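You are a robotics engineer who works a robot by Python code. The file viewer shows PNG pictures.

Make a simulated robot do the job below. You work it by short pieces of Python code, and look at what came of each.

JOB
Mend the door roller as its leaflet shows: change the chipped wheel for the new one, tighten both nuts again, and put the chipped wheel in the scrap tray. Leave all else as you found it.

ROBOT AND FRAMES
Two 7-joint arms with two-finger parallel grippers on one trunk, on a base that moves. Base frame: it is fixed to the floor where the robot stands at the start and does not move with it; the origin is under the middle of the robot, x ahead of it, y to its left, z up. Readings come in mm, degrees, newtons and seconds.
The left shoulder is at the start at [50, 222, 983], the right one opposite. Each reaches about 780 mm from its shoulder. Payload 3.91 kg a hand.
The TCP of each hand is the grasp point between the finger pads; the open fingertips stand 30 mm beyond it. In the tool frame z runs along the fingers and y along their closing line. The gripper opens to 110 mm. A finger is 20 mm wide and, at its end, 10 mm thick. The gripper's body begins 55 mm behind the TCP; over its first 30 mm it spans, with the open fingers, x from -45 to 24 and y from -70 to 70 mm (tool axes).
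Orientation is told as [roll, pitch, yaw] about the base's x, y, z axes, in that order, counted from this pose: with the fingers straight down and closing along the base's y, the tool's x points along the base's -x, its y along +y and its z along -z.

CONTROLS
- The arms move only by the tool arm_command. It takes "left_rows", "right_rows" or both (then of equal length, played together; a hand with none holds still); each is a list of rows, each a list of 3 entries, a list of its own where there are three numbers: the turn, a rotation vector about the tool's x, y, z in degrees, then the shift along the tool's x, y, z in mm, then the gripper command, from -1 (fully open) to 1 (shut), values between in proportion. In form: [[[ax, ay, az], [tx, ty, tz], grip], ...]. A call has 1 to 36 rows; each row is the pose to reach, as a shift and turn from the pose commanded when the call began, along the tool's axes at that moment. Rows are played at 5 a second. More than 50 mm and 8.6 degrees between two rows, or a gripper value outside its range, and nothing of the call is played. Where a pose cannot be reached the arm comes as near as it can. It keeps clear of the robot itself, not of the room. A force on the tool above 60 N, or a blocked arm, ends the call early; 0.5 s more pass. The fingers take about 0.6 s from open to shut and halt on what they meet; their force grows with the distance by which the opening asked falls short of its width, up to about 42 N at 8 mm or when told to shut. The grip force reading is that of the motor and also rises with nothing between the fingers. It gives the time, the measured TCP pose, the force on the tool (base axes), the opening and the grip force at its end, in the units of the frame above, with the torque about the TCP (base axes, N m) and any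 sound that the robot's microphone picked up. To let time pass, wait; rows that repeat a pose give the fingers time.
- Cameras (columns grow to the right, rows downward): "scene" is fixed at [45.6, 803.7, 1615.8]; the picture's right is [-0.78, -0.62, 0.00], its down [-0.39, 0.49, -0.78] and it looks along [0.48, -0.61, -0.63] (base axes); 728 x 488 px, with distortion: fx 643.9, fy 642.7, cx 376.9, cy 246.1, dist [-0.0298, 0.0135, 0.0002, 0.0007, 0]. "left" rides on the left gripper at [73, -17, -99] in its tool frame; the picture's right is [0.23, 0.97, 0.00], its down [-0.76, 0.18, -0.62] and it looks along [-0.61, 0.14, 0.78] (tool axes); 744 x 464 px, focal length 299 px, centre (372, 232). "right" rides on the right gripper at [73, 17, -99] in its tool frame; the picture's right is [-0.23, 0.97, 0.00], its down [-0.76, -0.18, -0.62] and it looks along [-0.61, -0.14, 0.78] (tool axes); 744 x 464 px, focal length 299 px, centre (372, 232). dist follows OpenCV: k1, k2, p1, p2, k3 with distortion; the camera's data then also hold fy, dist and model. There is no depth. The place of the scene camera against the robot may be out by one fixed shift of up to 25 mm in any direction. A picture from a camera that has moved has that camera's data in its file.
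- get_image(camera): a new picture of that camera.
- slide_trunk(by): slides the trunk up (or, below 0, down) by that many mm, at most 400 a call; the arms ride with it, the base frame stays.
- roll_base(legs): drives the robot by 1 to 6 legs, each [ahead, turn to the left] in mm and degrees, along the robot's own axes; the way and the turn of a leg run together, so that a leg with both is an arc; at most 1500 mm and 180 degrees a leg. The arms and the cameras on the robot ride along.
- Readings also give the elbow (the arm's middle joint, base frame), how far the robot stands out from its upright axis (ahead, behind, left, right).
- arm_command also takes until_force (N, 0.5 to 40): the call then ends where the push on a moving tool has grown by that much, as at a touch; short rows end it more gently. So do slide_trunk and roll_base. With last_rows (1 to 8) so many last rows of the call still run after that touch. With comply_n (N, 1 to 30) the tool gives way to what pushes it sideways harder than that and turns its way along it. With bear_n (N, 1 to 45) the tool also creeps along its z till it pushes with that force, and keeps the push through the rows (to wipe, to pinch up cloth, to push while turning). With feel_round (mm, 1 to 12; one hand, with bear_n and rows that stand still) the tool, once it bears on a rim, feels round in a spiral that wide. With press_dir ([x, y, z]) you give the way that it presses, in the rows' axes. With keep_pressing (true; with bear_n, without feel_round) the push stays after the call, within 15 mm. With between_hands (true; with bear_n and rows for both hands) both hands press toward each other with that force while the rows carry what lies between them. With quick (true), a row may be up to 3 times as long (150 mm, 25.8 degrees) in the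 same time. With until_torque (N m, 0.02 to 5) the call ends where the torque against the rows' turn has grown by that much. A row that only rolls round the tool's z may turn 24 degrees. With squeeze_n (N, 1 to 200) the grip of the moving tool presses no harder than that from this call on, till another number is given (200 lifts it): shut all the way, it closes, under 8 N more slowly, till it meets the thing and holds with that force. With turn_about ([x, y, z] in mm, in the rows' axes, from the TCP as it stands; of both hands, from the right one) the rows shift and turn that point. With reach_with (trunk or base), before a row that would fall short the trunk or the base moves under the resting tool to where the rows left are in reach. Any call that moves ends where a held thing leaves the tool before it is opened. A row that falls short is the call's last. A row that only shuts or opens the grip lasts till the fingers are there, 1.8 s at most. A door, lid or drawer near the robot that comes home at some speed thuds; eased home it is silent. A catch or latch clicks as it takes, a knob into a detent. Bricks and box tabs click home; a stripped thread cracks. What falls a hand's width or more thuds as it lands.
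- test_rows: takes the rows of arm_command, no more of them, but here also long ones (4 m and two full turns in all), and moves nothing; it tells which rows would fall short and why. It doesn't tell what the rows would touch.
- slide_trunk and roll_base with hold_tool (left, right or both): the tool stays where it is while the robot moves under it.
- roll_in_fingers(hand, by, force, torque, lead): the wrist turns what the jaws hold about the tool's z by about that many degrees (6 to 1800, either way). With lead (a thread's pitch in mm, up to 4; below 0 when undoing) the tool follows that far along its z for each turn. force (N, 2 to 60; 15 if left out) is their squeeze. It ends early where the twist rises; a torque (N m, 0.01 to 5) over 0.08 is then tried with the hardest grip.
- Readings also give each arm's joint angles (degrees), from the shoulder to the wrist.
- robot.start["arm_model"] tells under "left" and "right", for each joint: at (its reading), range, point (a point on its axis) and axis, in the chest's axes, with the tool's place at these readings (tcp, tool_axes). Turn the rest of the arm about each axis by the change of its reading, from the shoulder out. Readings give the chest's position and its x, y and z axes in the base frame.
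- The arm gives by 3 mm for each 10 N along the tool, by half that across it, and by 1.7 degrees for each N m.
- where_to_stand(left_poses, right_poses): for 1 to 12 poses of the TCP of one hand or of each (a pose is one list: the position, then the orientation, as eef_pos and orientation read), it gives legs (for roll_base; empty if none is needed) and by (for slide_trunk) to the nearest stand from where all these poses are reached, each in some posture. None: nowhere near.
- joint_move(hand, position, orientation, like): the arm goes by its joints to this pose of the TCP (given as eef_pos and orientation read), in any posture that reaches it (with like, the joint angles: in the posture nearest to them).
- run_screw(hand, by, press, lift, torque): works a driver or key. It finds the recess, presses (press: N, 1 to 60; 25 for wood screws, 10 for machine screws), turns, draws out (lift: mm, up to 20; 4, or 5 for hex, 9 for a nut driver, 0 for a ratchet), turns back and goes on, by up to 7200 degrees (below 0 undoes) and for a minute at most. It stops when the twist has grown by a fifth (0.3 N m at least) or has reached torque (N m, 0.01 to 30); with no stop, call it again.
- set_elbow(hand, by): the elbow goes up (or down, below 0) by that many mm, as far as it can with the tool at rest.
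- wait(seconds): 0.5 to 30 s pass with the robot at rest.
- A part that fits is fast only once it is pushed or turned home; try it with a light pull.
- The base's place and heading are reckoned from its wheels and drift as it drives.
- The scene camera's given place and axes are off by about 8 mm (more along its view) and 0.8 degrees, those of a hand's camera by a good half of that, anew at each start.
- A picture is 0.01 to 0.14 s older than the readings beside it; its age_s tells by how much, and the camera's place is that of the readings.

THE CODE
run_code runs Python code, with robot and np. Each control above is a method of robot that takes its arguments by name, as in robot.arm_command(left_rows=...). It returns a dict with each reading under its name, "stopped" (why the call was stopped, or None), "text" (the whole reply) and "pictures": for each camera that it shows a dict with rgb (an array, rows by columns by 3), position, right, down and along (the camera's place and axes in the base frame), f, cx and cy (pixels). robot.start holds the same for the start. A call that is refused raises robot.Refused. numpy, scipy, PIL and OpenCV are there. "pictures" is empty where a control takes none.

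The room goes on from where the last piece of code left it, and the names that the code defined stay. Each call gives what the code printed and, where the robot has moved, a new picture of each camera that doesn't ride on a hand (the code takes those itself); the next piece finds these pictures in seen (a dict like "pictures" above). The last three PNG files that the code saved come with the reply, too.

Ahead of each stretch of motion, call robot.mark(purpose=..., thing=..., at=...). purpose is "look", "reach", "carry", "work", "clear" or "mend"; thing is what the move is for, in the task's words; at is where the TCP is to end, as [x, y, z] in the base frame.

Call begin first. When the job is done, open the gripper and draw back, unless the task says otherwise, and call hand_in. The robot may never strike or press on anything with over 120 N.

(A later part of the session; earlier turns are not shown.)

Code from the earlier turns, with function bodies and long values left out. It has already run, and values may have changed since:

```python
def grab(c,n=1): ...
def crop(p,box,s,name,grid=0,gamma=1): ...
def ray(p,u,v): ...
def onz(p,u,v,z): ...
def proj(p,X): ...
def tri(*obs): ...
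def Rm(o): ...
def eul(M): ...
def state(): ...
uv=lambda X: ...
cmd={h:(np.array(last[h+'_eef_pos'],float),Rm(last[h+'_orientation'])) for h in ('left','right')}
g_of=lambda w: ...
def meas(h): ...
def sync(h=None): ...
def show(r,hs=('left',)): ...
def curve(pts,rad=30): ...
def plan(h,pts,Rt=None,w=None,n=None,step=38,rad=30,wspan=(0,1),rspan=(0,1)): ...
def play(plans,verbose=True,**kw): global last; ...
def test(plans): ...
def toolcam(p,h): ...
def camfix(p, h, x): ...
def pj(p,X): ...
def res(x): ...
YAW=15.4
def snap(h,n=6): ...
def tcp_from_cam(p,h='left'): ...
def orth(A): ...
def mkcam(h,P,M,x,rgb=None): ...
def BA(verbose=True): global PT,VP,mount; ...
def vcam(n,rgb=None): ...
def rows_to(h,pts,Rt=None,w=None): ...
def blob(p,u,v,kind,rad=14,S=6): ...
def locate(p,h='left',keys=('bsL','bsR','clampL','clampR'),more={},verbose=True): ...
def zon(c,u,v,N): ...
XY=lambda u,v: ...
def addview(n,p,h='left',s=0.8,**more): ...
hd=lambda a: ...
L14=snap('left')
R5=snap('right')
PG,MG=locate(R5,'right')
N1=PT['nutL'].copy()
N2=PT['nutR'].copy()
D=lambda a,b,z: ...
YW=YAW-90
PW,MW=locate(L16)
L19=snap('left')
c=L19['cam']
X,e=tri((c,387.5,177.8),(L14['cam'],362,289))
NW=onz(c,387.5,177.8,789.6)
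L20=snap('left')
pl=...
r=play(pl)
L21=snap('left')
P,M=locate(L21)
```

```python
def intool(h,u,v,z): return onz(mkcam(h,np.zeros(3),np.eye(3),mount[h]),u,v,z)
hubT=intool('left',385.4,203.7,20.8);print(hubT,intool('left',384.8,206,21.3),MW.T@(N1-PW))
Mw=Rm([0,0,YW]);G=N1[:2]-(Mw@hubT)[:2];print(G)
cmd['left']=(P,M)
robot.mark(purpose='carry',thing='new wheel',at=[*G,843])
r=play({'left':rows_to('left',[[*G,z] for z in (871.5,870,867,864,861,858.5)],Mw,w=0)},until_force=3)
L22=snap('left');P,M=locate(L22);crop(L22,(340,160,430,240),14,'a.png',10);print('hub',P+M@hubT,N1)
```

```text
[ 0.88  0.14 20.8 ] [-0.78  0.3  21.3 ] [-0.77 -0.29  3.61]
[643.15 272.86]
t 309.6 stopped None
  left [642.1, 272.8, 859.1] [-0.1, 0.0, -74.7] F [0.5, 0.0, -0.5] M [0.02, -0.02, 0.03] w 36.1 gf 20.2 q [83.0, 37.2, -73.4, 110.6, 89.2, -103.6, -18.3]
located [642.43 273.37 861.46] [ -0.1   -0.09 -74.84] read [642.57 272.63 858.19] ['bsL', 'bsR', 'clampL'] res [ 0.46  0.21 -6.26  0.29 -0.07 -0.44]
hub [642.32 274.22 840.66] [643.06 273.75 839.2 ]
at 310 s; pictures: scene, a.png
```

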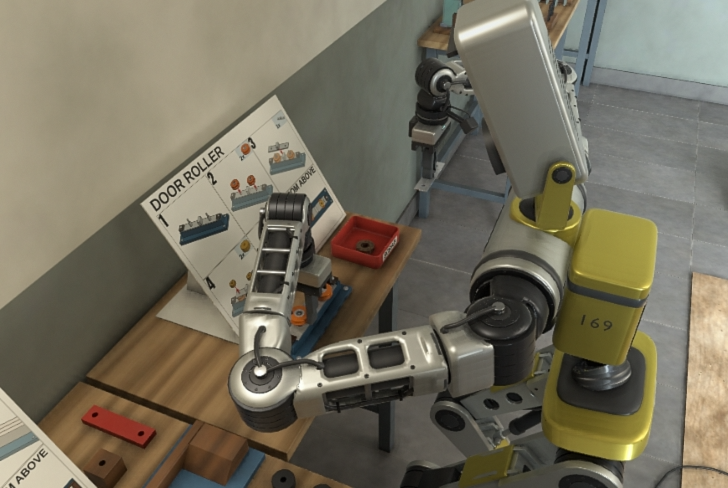

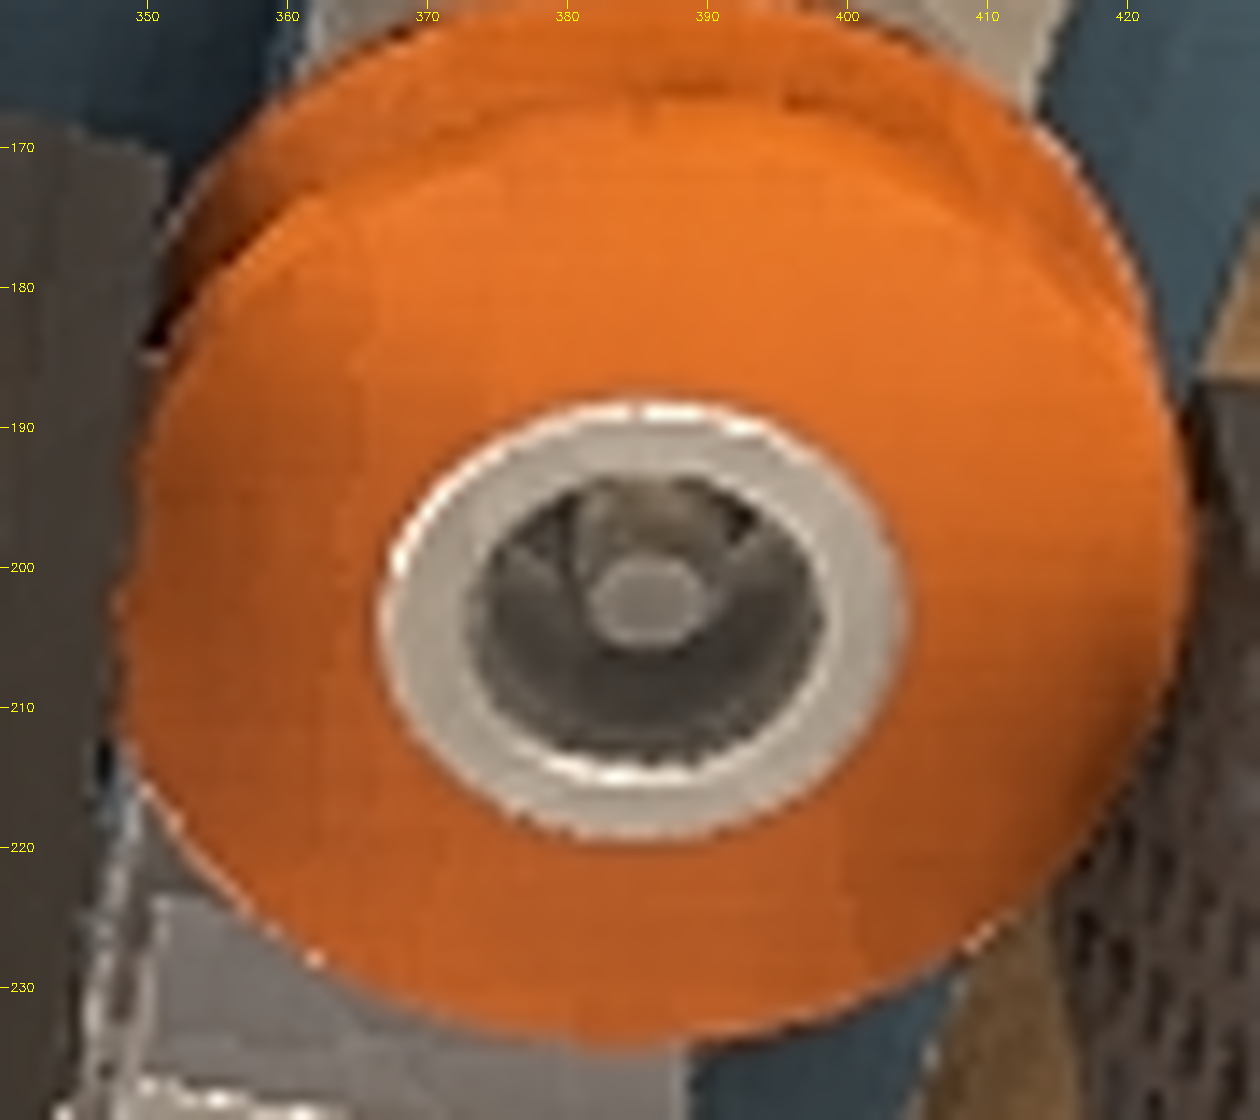

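```python
P,M=locate(L22,keys=('bsL','clampL'),more={'stud1':(385.8,202.5)});print('hub',P+M@hubT,N1)
cmd['left']=(P,M);G=P[:2]+(N1-(P+M@hubT))[:2]*0.7
robot.mark(purpose='carry',thing='new wheel',at=[*G,842.5])
r=play({'left':rows_to('left',[[*G,z] for z in (857,855,853,851,849,847,845.5,844,843,842,841,840,839,838)],w=0)},until_force=3)
L23=snap('left');P,M=locate(L23,keys=('bsL','clampL'));crop(L23,(320,130,460,250),9,'a.png',10);print('hub',P+M@hubT,zon(L23['cam'],385.4,203.7,N1))
```

```text
located [642.88 272.97 858.63] [ -0.09  -0.02 -74.78] read [642.57 272.63 858.19] ['bsL', 'clampL', 'stud1'] res [-0.03 -0.1   0.17  0.11 -0.12 -0.01]
hub [642.76 273.84 837.83] [643.06 273.75 839.2 ]
t 312.7 stopped stopped in row 13 (left hand): the force on the tool changed by as much as was asked; the commanded pose now lies on the row's line, as far along as the tool got
  left [643.6, 271.9, 842.2] [-0.1, 0.1, -74.7] F [-0.3, 0.3, 1.0] M [0.02, 0.01, 0.04] w 36.1 gf 19.7 q [81.1, 37.5, -74.5, 111.0, 87.1, -102.0, -18.6]
located [642.95 272.93 842.39] [ -0.11   0.02 -74.72] read [643.22 272.45 842.18] ['bsL', 'clampL'] res [-0.04 -0.08  0.04  0.06]
hub [642.82 273.81 821.59] [642.92 273.66 821.31]
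at 313 s; pictures: scene, a.png
```

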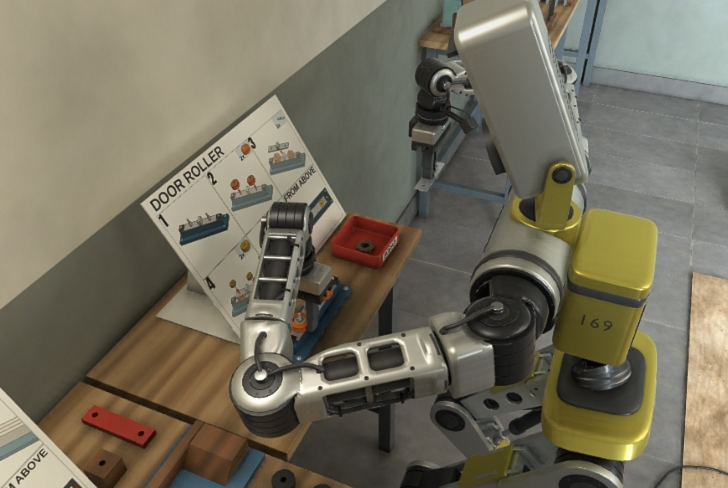

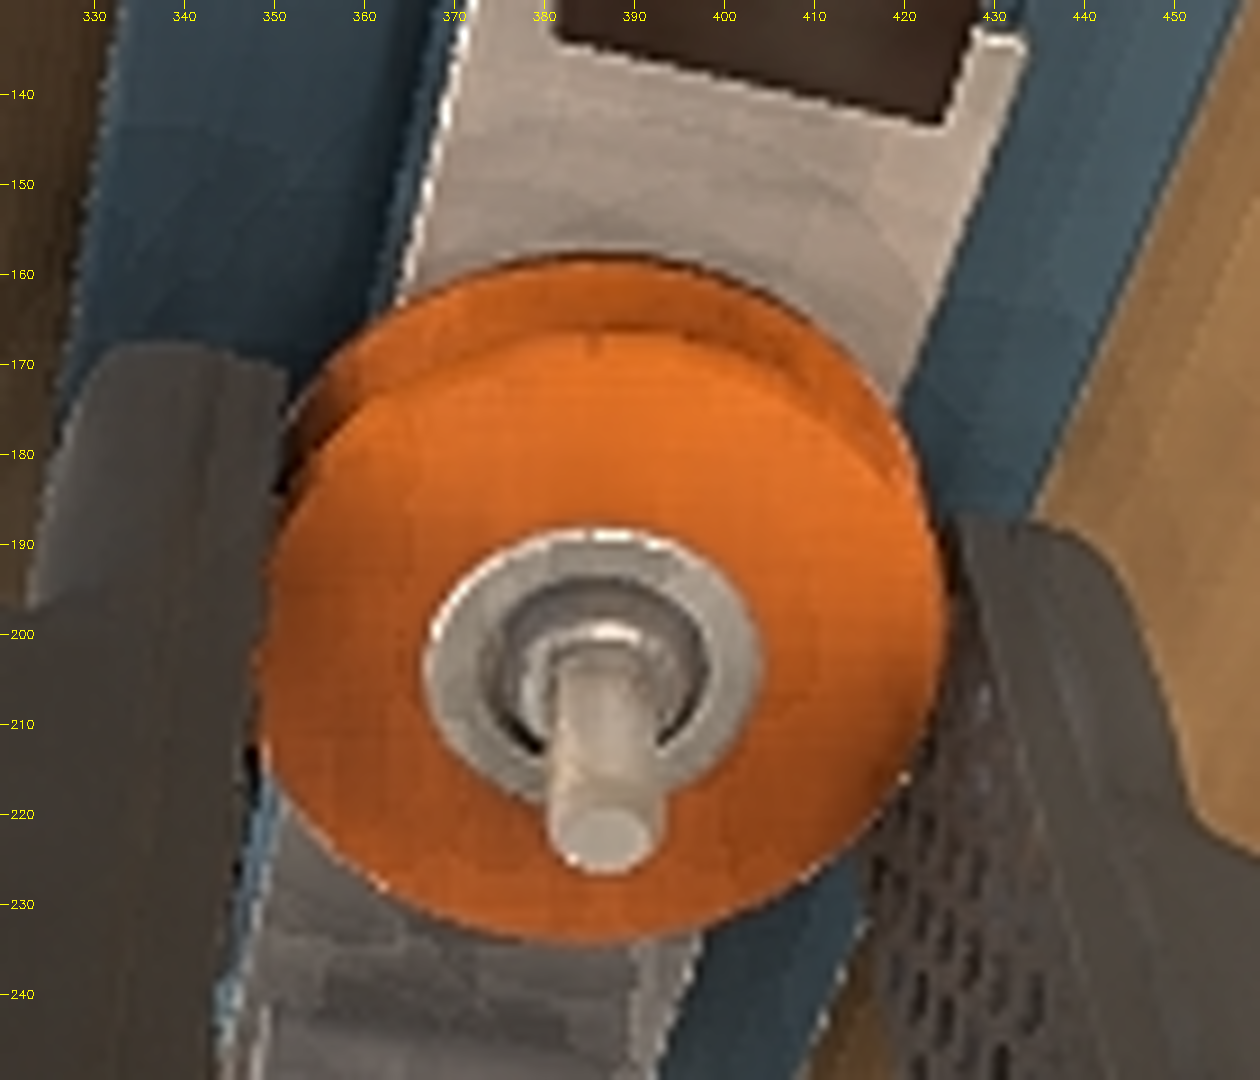

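```python
cmd['left']=(P,M);NB=PT['nutB'];NA=PT['nutA']
robot.mark(purpose='clear',thing='new wheel',at=[P[0],P[1],880])
r=play({'left':rows_to('left',[P],w=50)},verbose=False)
robot.mark(purpose='carry',thing='top plate',at=[PG[0],PG[1],875])
pl={'left':plan('left',[[P[0],P[1],895],[NB[0],NB[1],890],[NB[0],NB[1],836]],[0,0,YAW],w=38,n=21,rad=35,rspan=(0.14,1),wspan=(0.4,0.8)),
    'right':plan('right',[[PG[0],PG[1],912],[PG[0],PG[1],875]],MG,w=0,n=21,rad=45)}
r=play(pl)
R7=snap('right');PR,MR=locate(R7,'right');print(PG,eul(MG));crop(R7,(260,110,520,250),6,'b.png',10)
L24=snap('left');crop(L24,(0,0,744,464),2,'a.png')
```

```text
t 317.8 stopped None
  left [638.2, 424.4, 836.7] [0.1, 0.0, 15.5] F [0.3, -0.7, 0.1] M [0.01, -0.03, -0.04] w 37.9 gf 0.1 q [87.0, 58.0, -82.4, 104.1, 89.6, -95.4, 45.3]
  right [655.2, 233.0, 873.6] [0.0, -0.2, 15.2] F [0.3, 0.3, 0.0] M [-0.05, 0.01, 0.0] w 11.4 gf 28.1 q [107.2, -1.4, -99.3, 81.8, -71.6, 83.1, -98.5]
located [653.6  233.82 873.34] [ 0.05 -0.17 15.31] read [655.48 233.02 873.9 ] ['bsL', 'bsR', 'clampL', 'clampR'] res [ 0.15 -0.33  0.16  0.   -0.21  0.17 -0.04  0.02]
[654.44 233.97 858.19] [-0.16  0.06 15.27]
at 318 s; pictures: scene, b.png, a.png
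```

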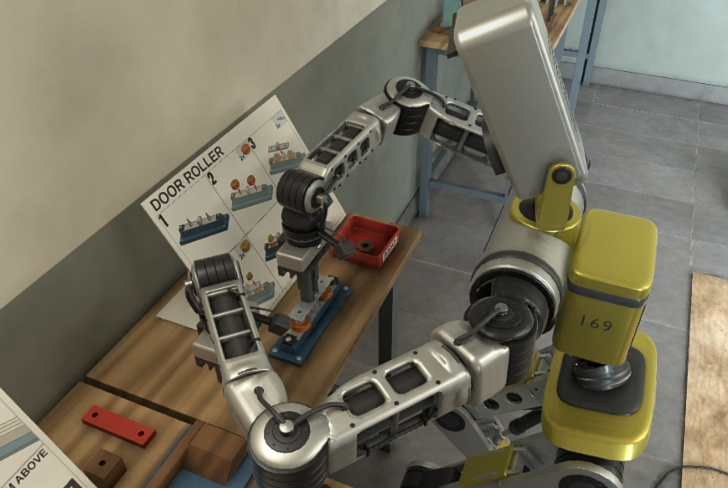

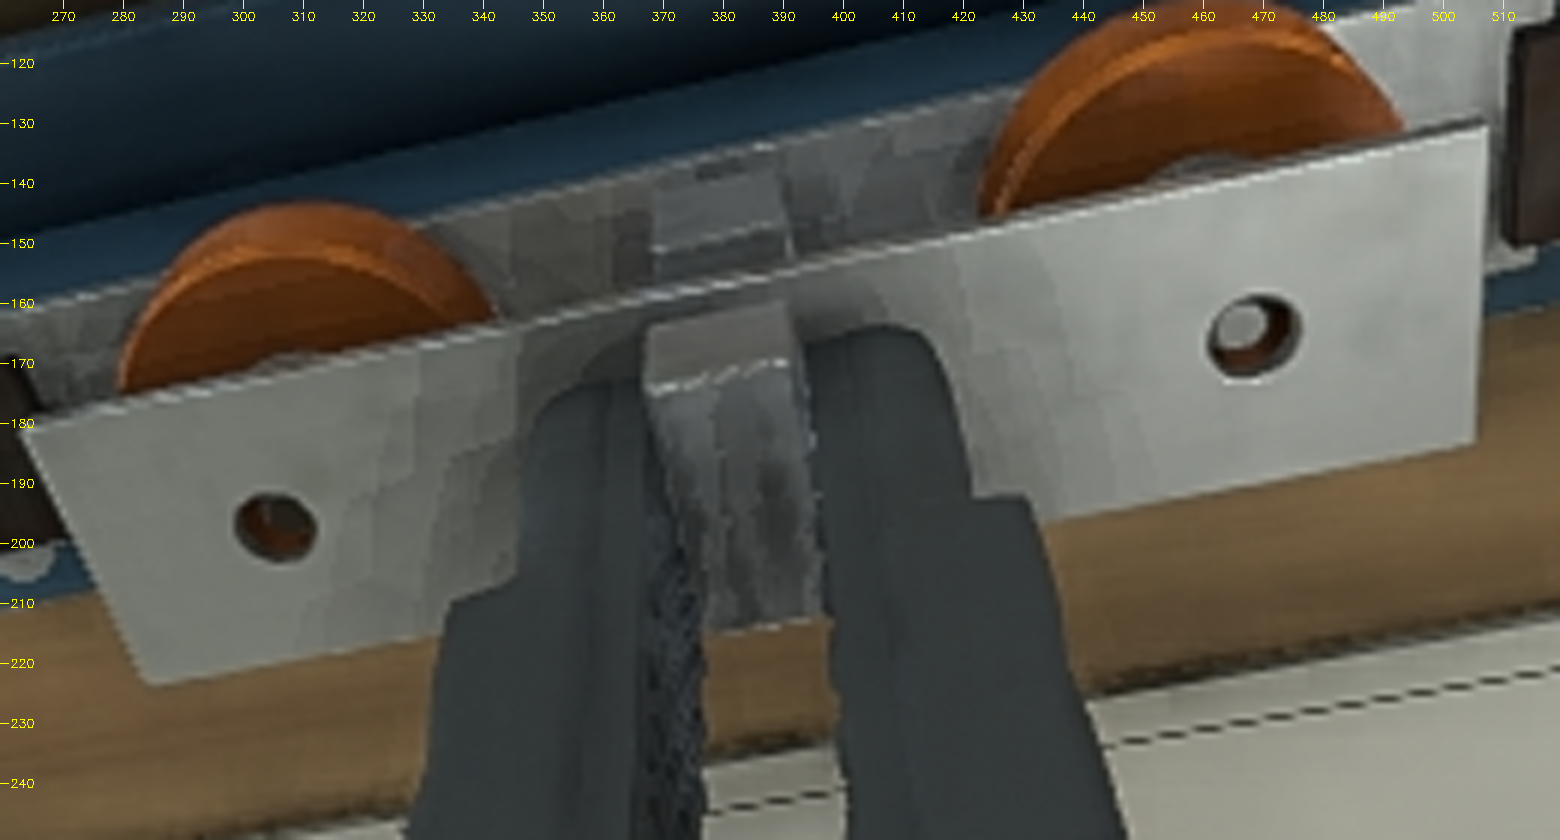

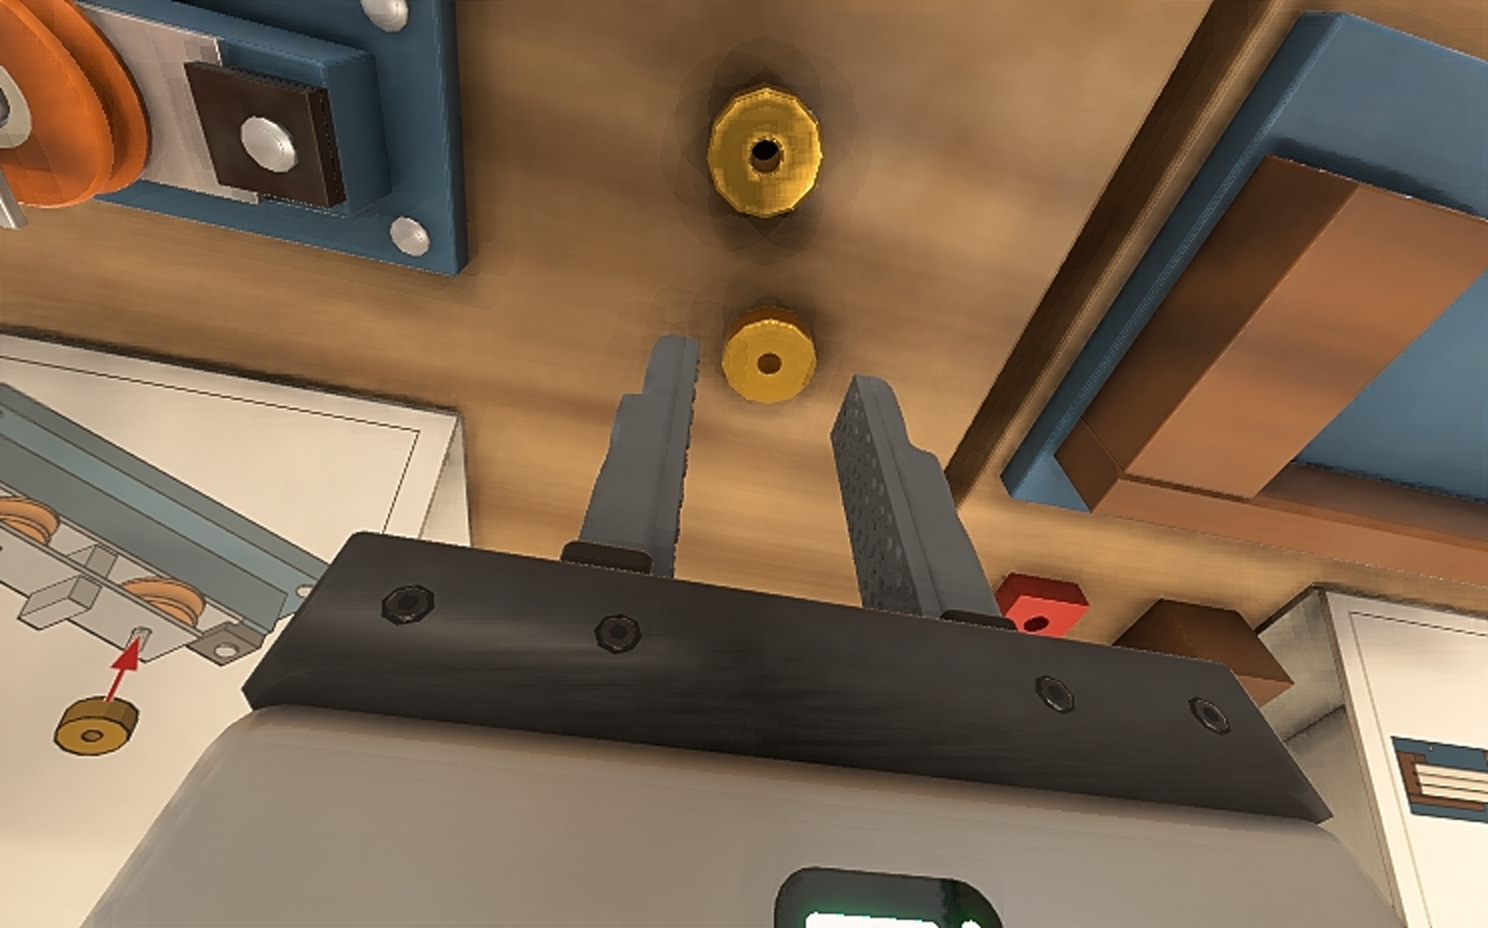

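```python
PG,MG=locate(R5,'right')
hT=[intool('right',305.3,197.3,31.7),intool('right',468.5,165.3,31.7)]
print('now',[(PR+MR@h-n)[:2] for h,n in zip(hT,(N2,N1))],'before',[(PG+MG@h-n)[:2] for h,n in zip(hT,(N2,N1))])
G=PR[:2]-np.mean([(PR+MR@h-n)[:2] for h,n in zip(hT,(N2,N1))],0);print(G,PG)
cmd['right']=(PR,MR)
robot.mark(purpose='carry',thing='top plate',at=[*G,858])
r=play({'right':rows_to('right',[[*G,z] for z in (873,872,870.5,869,867,865,863,861.5,860,859,858,857,856,855,854)],[0,0,15.35],w=0)},until_force=3)
R8=snap('right');PR,MR=locate(R8,'right');crop(R8,(260,110,520,250),6,'b.png',10)
```

```text
located [654.46 233.91 858.25] [-0.15  0.05 15.25] read [654.46 233.79 858.32] ['bsL', 'bsR', 'clampL', 'clampR'] res [-0.04 -0.25  0.12  0.04 -0.01  0.13 -0.05  0.05]
now [array([-2.07,  0.09]), array([-1.8 , -0.13])] before [array([-1.34,  0.03]), array([-0.98, -0.17])]
[655.53 233.84] [654.46 233.91 858.25]
t 321.3 stopped stopped in row 15 (right hand): the force on the tool changed by as much as was asked; the commanded pose now lies on the row's line, as far along as the tool got
  right [656.2, 233.2, 858.2] [0.0, 0.0, 15.3] F [0.6, 0.2, 0.2] M [0.0, 0.0, 0.01] w 11.4 gf 27.4 q [105.7, -1.6, -100.4, 81.6, -72.7, 82.0, -98.7]
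located [655.82 233.6  858.29] [-0.03  0.04 15.35] read [656.3  232.67 858.27] ['bsL', 'bsR', 'clampL', 'clampR'] res [-0.07 -0.07 -0.   -0.07  0.08  0.09  0.03  0.02]
at 321 s; pictures: scene, b.png
```

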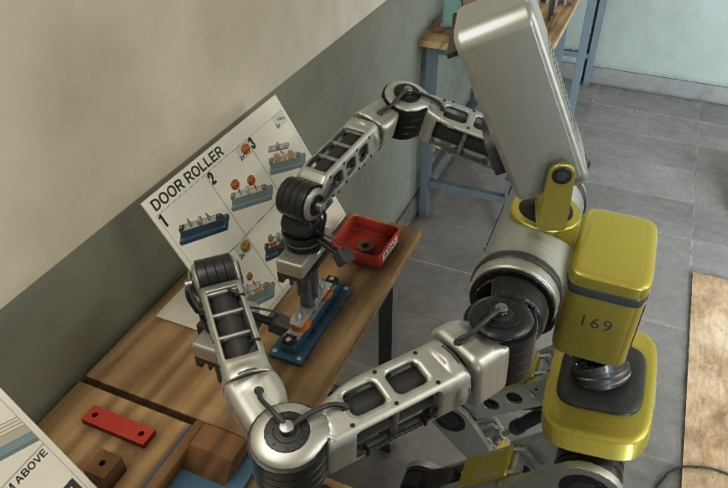

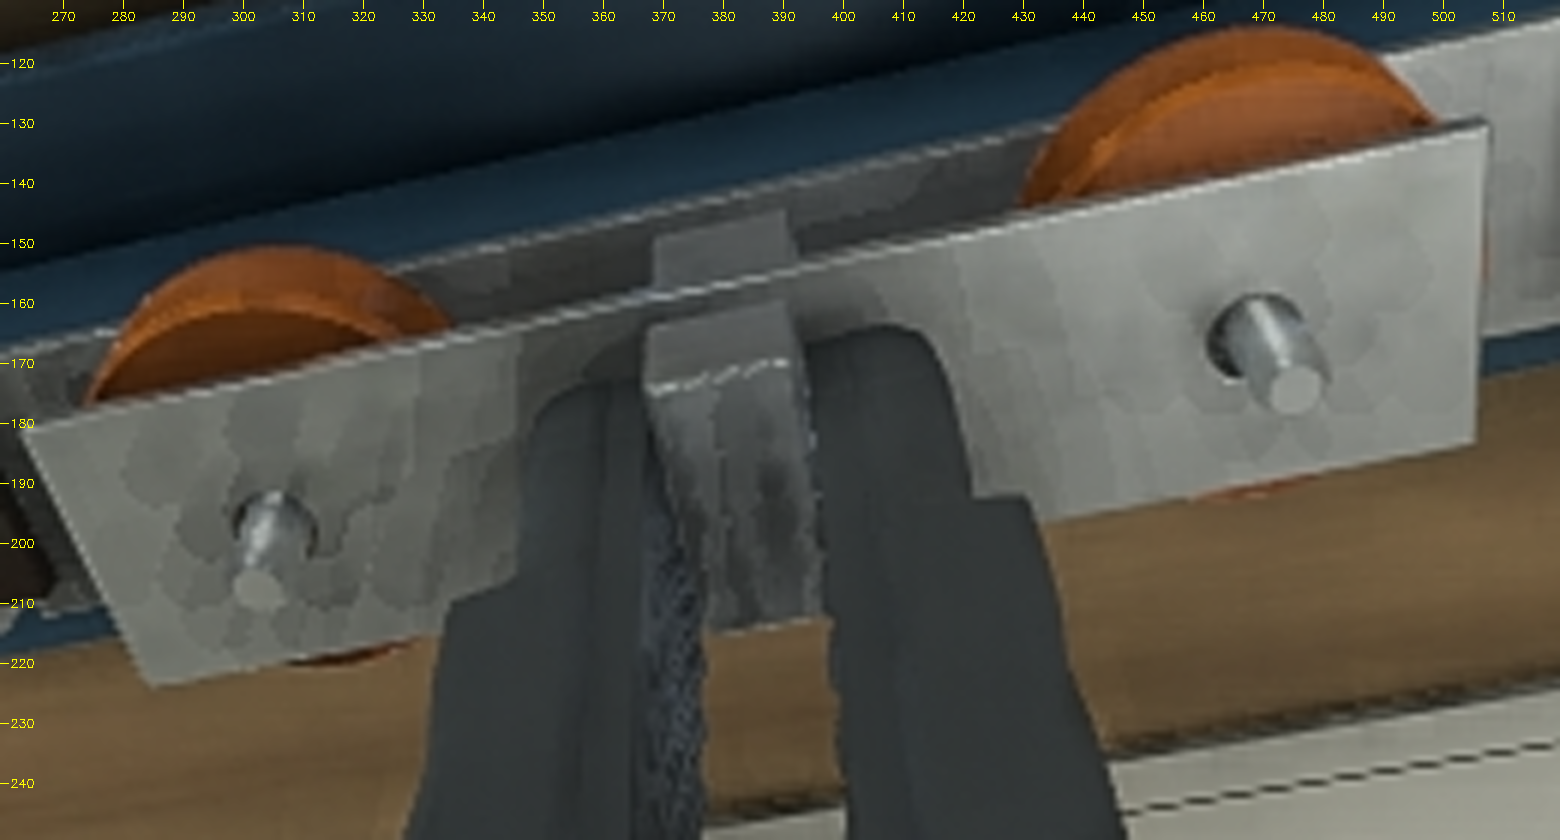

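```python
P,M=locate(L24,keys=('clampL',),more={'nutA':(382.6,77.3)})
NB=onz(L24['cam'],*blob(L24,384.5,181.5,'hole',rad=13)[0],789.9);print(NB)
cmd['left']=(P,M);cmd['right']=(PR,MR)
robot.mark(purpose='clear',thing='top plate',at=[*XY(627,-325),930])
r=play({'right':rows_to('right',[PR],w=26)},verbose=False)
pr=plan('right',[[PR[0],PR[1],925],[*XY(627,-325),930]],[0,0,YAW],w=110,n=17,rad=45,wspan=(0.4,0.9))
pl=plan('left',[[*NB[:2],825],[*NB[:2],811.3]],[0,0,YAW],w=34,n=17,rad=5)
r=play({'left':pl,'right':pr})
robot.mark(purpose='reach',thing='right nut',at=[*NB[:2],811.3])
r=play({'left':rows_to('left',[[*NB[:2],811.3]],w=0)},squeeze_n=15)
L25=snap('left');crop(L25,(340,160,430,240),12,'a.png',10)
```

```text
located [638.31 422.98 837.19] [ 0.08 -0.03 15.37] read [637.79 423.98 836.19] ['clampL', 'nutA'] res [-0.04 -0.31 -0.    0.7 ]
[639.49 424.37 789.9 ]
t 325.7 stopped None
  left [639.8, 423.4, 810.2] [0.0, 0.1, 15.2] F [0.7, -0.6, -0.5] M [-0.03, 0.02, -0.01] w 34.6 gf 0.1 q [84.0, 58.1, -83.5, 103.8, 87.3, -92.2, 44.7]
  right [693.4, -146.2, 932.2] [-0.2, 0.1, 15.5] F [-0.8, -0.7, -0.1] M [0.01, -0.01, 0.01] w 110.2 gf 0.0 q [116.8, 72.5, -95.3, 123.7, -71.9, 102.5, -126.6]
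t 326.9 stopped None
  left [639.8, 423.4, 810.3] [0.0, 0.0, 15.2] F [-0.7, -0.1, 0.8] M [-0.01, 0.01, 0.0] w 24.6 gf 12.2 q [84.0, 58.1, -83.4, 103.8, 87.3, -92.2, 44.7]
at 327 s; pictures: scene, a.png
```

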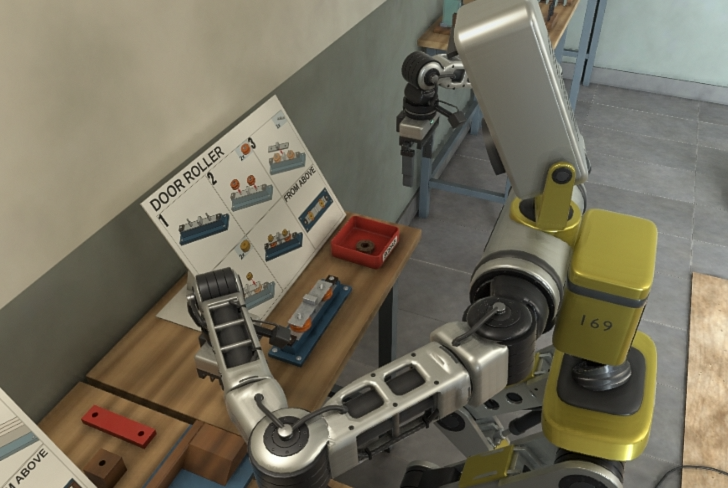

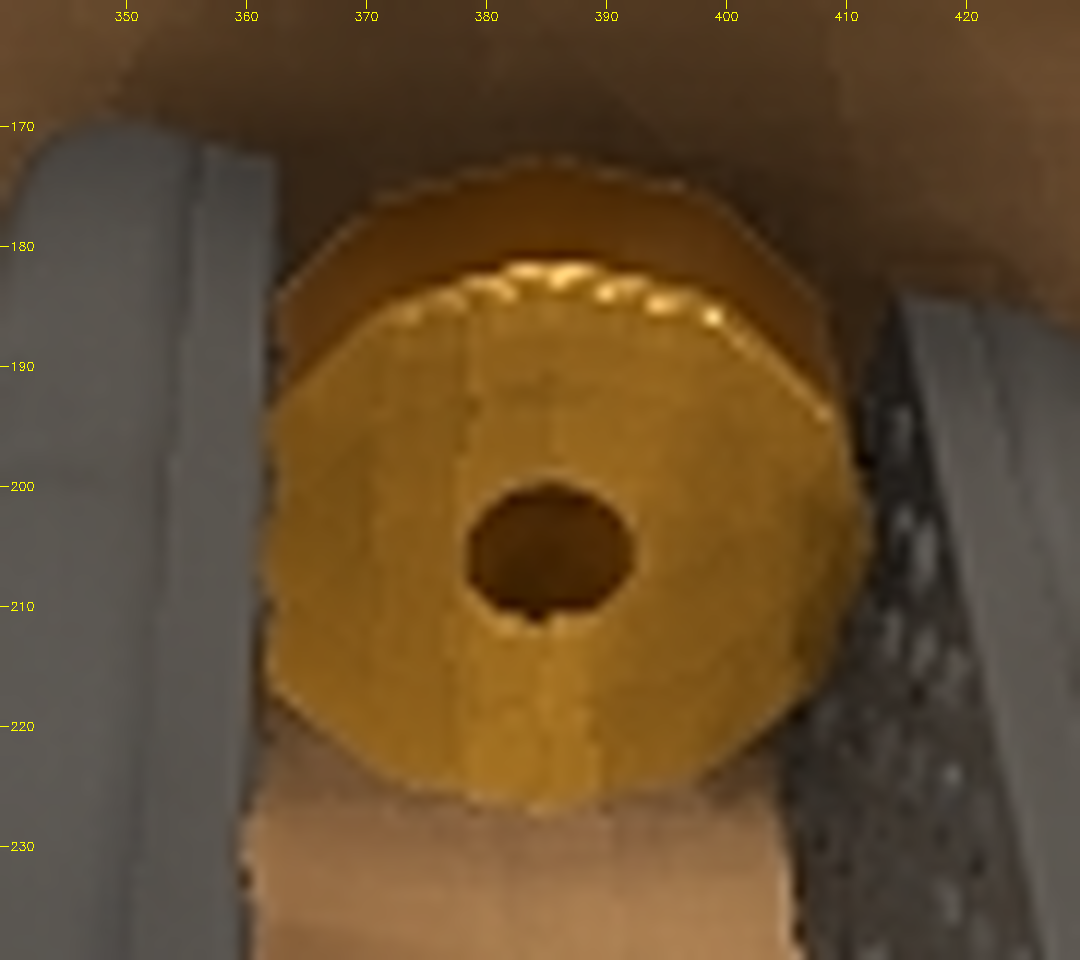

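```python
nT=intool('left',385.3,205.3,20.5);print(nT)
Mn=Rm([0,0,87]);G=N2[:2]-(Mn@nT)[:2];P=cmd['left'][0]
robot.mark(purpose='carry',thing='right nut',at=[*G,873])
pl={'left':plan('left',[[P[0],P[1],895],[*G,897],[*G,873.5]],Mn,w=0,n=19,rad=35,rspan=(0.12,0.93))}
r=play(pl);print(r['left_elbow'])
L26=snap('left');P,M=locate(L26,keys=('bsR','clampR'));crop(L26,(0,0,744,464),2,'a.png');crop(L26,(340,160,430,240),12,'b.png',10);print(P+M@nT,N2)
```

```text
[ 0.18  0.27 20.5 ]
t 331.0 stopped None
  left [666.6, 193.4, 873.1] [-0.1, 0.1, 86.8] F [0.3, -0.7, -0.5] M [0.02, 0.0, 0.03] w 24.6 gf 12.4 q [93.3, 23.2, -83.9, 102.5, 94.6, -96.5, 150.3]
[521.7, 441.8, 1029.6]
located [667.02 193.72 872.36] [-0.04  0.08 86.78] read [665.92 193.73 872.37] ['bsR', 'clampR'] res [-0.02 -0.04 -0.03  0.03]
[666.75 193.53 851.86] [665.2  193.38 839.19]
at 331 s; pictures: scene, a.png, b.png
```

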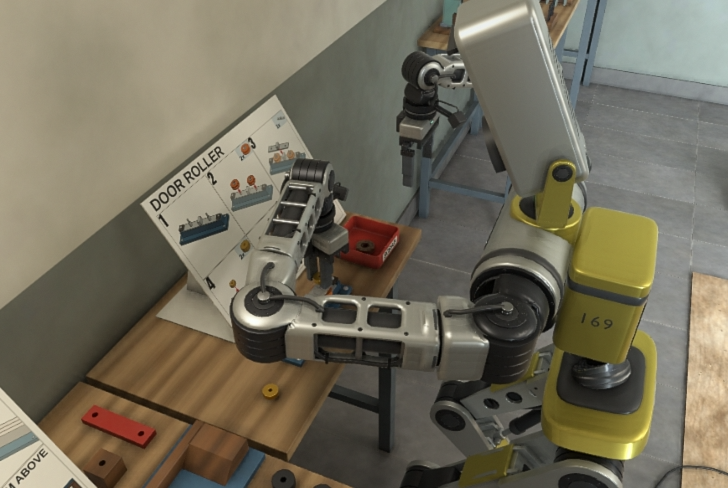

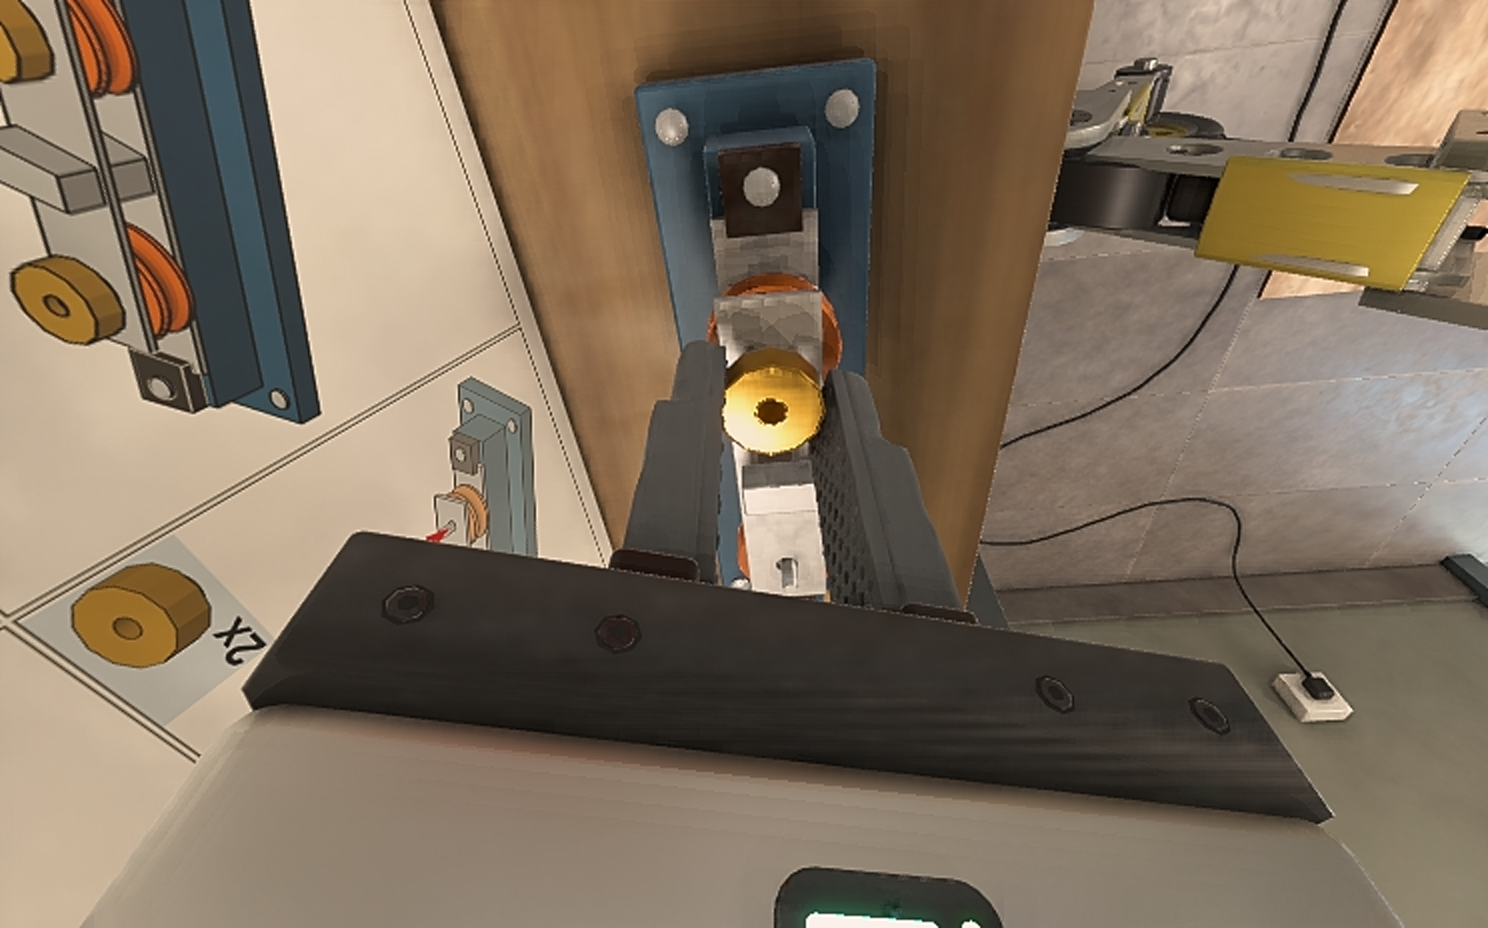

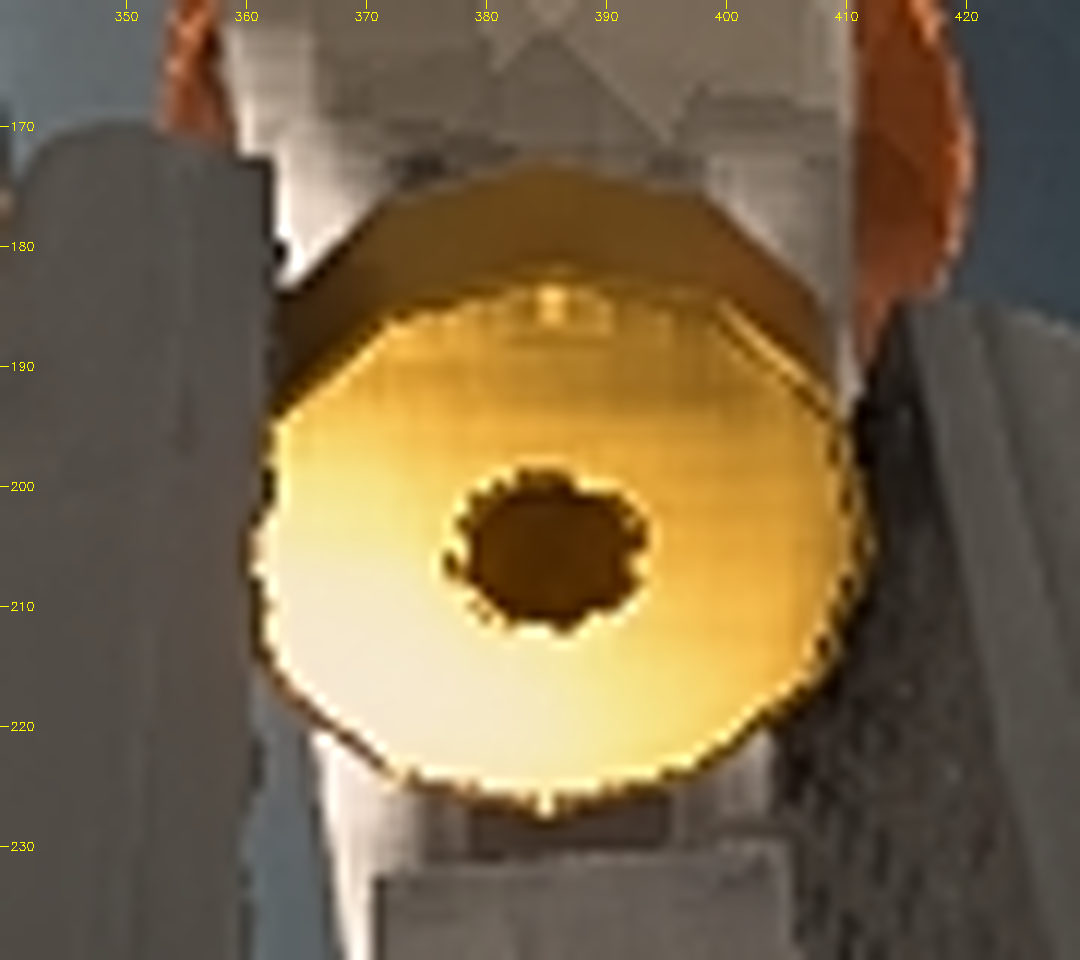

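```python
cmd['left']=(P,M);G=N2[:2]-(M@nT)[:2]
robot.mark(purpose='carry',thing='right nut',at=[*G,865])
r=play({'left':rows_to('left',[[*G,z] for z in (872,871.3,870.4,869.5,868.6,867.7,866.8,865.9,865,864.1,863.2,862.3,861.4,860.5)],w=0)},until_force=3)
L27=snap('left');P,M=locate(L27,keys=('bsR','clampR'));crop(L27,(340,160,430,240),12,'b.png',10);print(P+M@nT,N2)
```

```text
t 334.3 stopped stopped in row 14 (left hand): the force on the tool changed by as much as was asked; the commanded pose now lies on the row's line, as far along as the tool got
  left [664.5, 195.1, 863.0] [-0.1, 0.1, 86.8] F [1.0, 0.6, 0.2] M [-0.03, 0.0, -0.01] w 24.6 gf 12.0 q [92.2, 23.6, -84.4, 103.3, 93.5, -95.7, 150.6]
located [665.22 194.13 862.52] [-0.06  0.04 86.82] read [664.71 194.83 862.14] ['bsR', 'clampR'] res [ 0.08 -0.18 -0.1   0.14]
[664.96 193.96 842.02] [665.2  193.38 839.19]
at 334 s; pictures: scene, b.png
```

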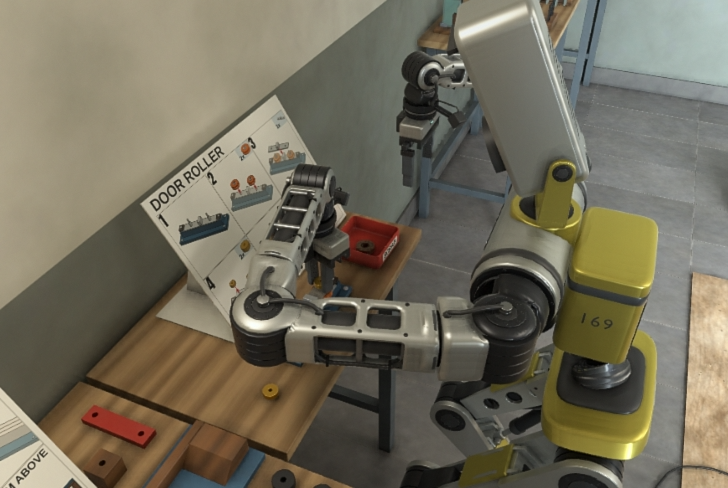

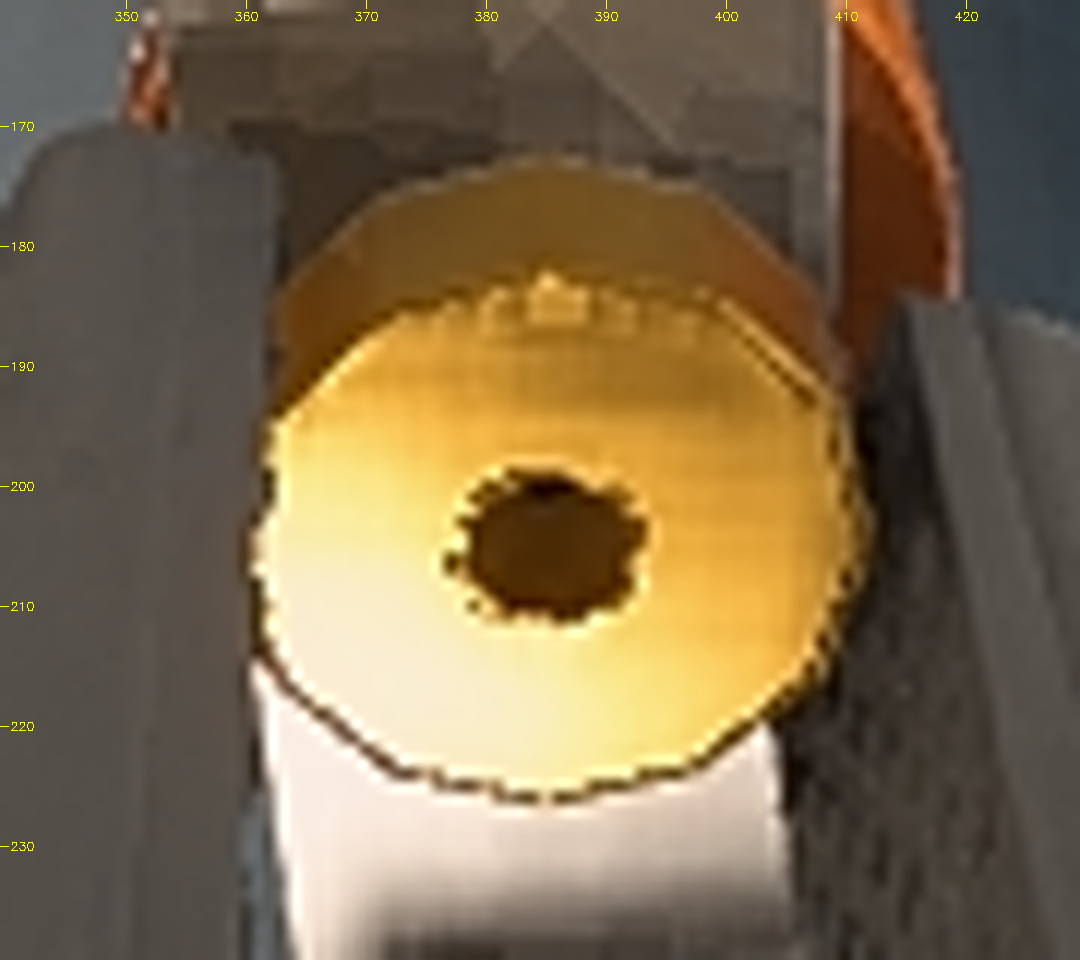

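```python
robot.mark(purpose='work',thing='right nut',at=[*G,859.7])
r=robot.roll_in_fingers(hand='left',by=1800,force=15,torque=0.6,lead=1.0);last=r;show(r);print(r['fingers rolled'],r['strokes'],r['left_elbow']);print([l for l in r['text'].split('\n') if not l.startswith(('left_','right_'))])
L28=snap('left');P,M=locate(L28);crop(L28,(0,0,744,464),2,'a.png');crop(L28,(340,160,430,240),12,'b.png',10)
```

```text
t 393.5 stopped None
  left [664.8, 193.8, 860.2] [0.3, -0.3, 146.2] F [0.2, 0.2, -0.4] M [0.02, 0.0, -0.01] w 39.0 gf 0.1 q [78.5, 20.3, -69.0, 102.8, 83.3, -108.9, -150.4]
1200.0 7 [527.9, 428.2, 961.0]
['time_s: 393.5', 'trunk travel left (down, up): [-252.0, 230.0]', 'robot x, y, heading: [292.4, 38.4, 15.9]', 'stands out: [487.0, 293.0, 370.0, 564.0]', 'chest position: [293.3, 40.5, 1010.6]', 'chest axes: [[0.9606, 0.2778, 0.0], [-0.2778, 0.9606, 0.0], [0.0, 0.0, 1.0]]', 'fingers rolled: 1200.0', 'strokes: 7']
located [665.39 193.21 859.1 ] [  0.27  -0.4  146.19] read [664.49 193.08 859.56] ['bsR', 'clampR'] res [-0.08  0.06  0.05 -0.1 ]
at 394 s; pictures: scene, a.png, b.png
```

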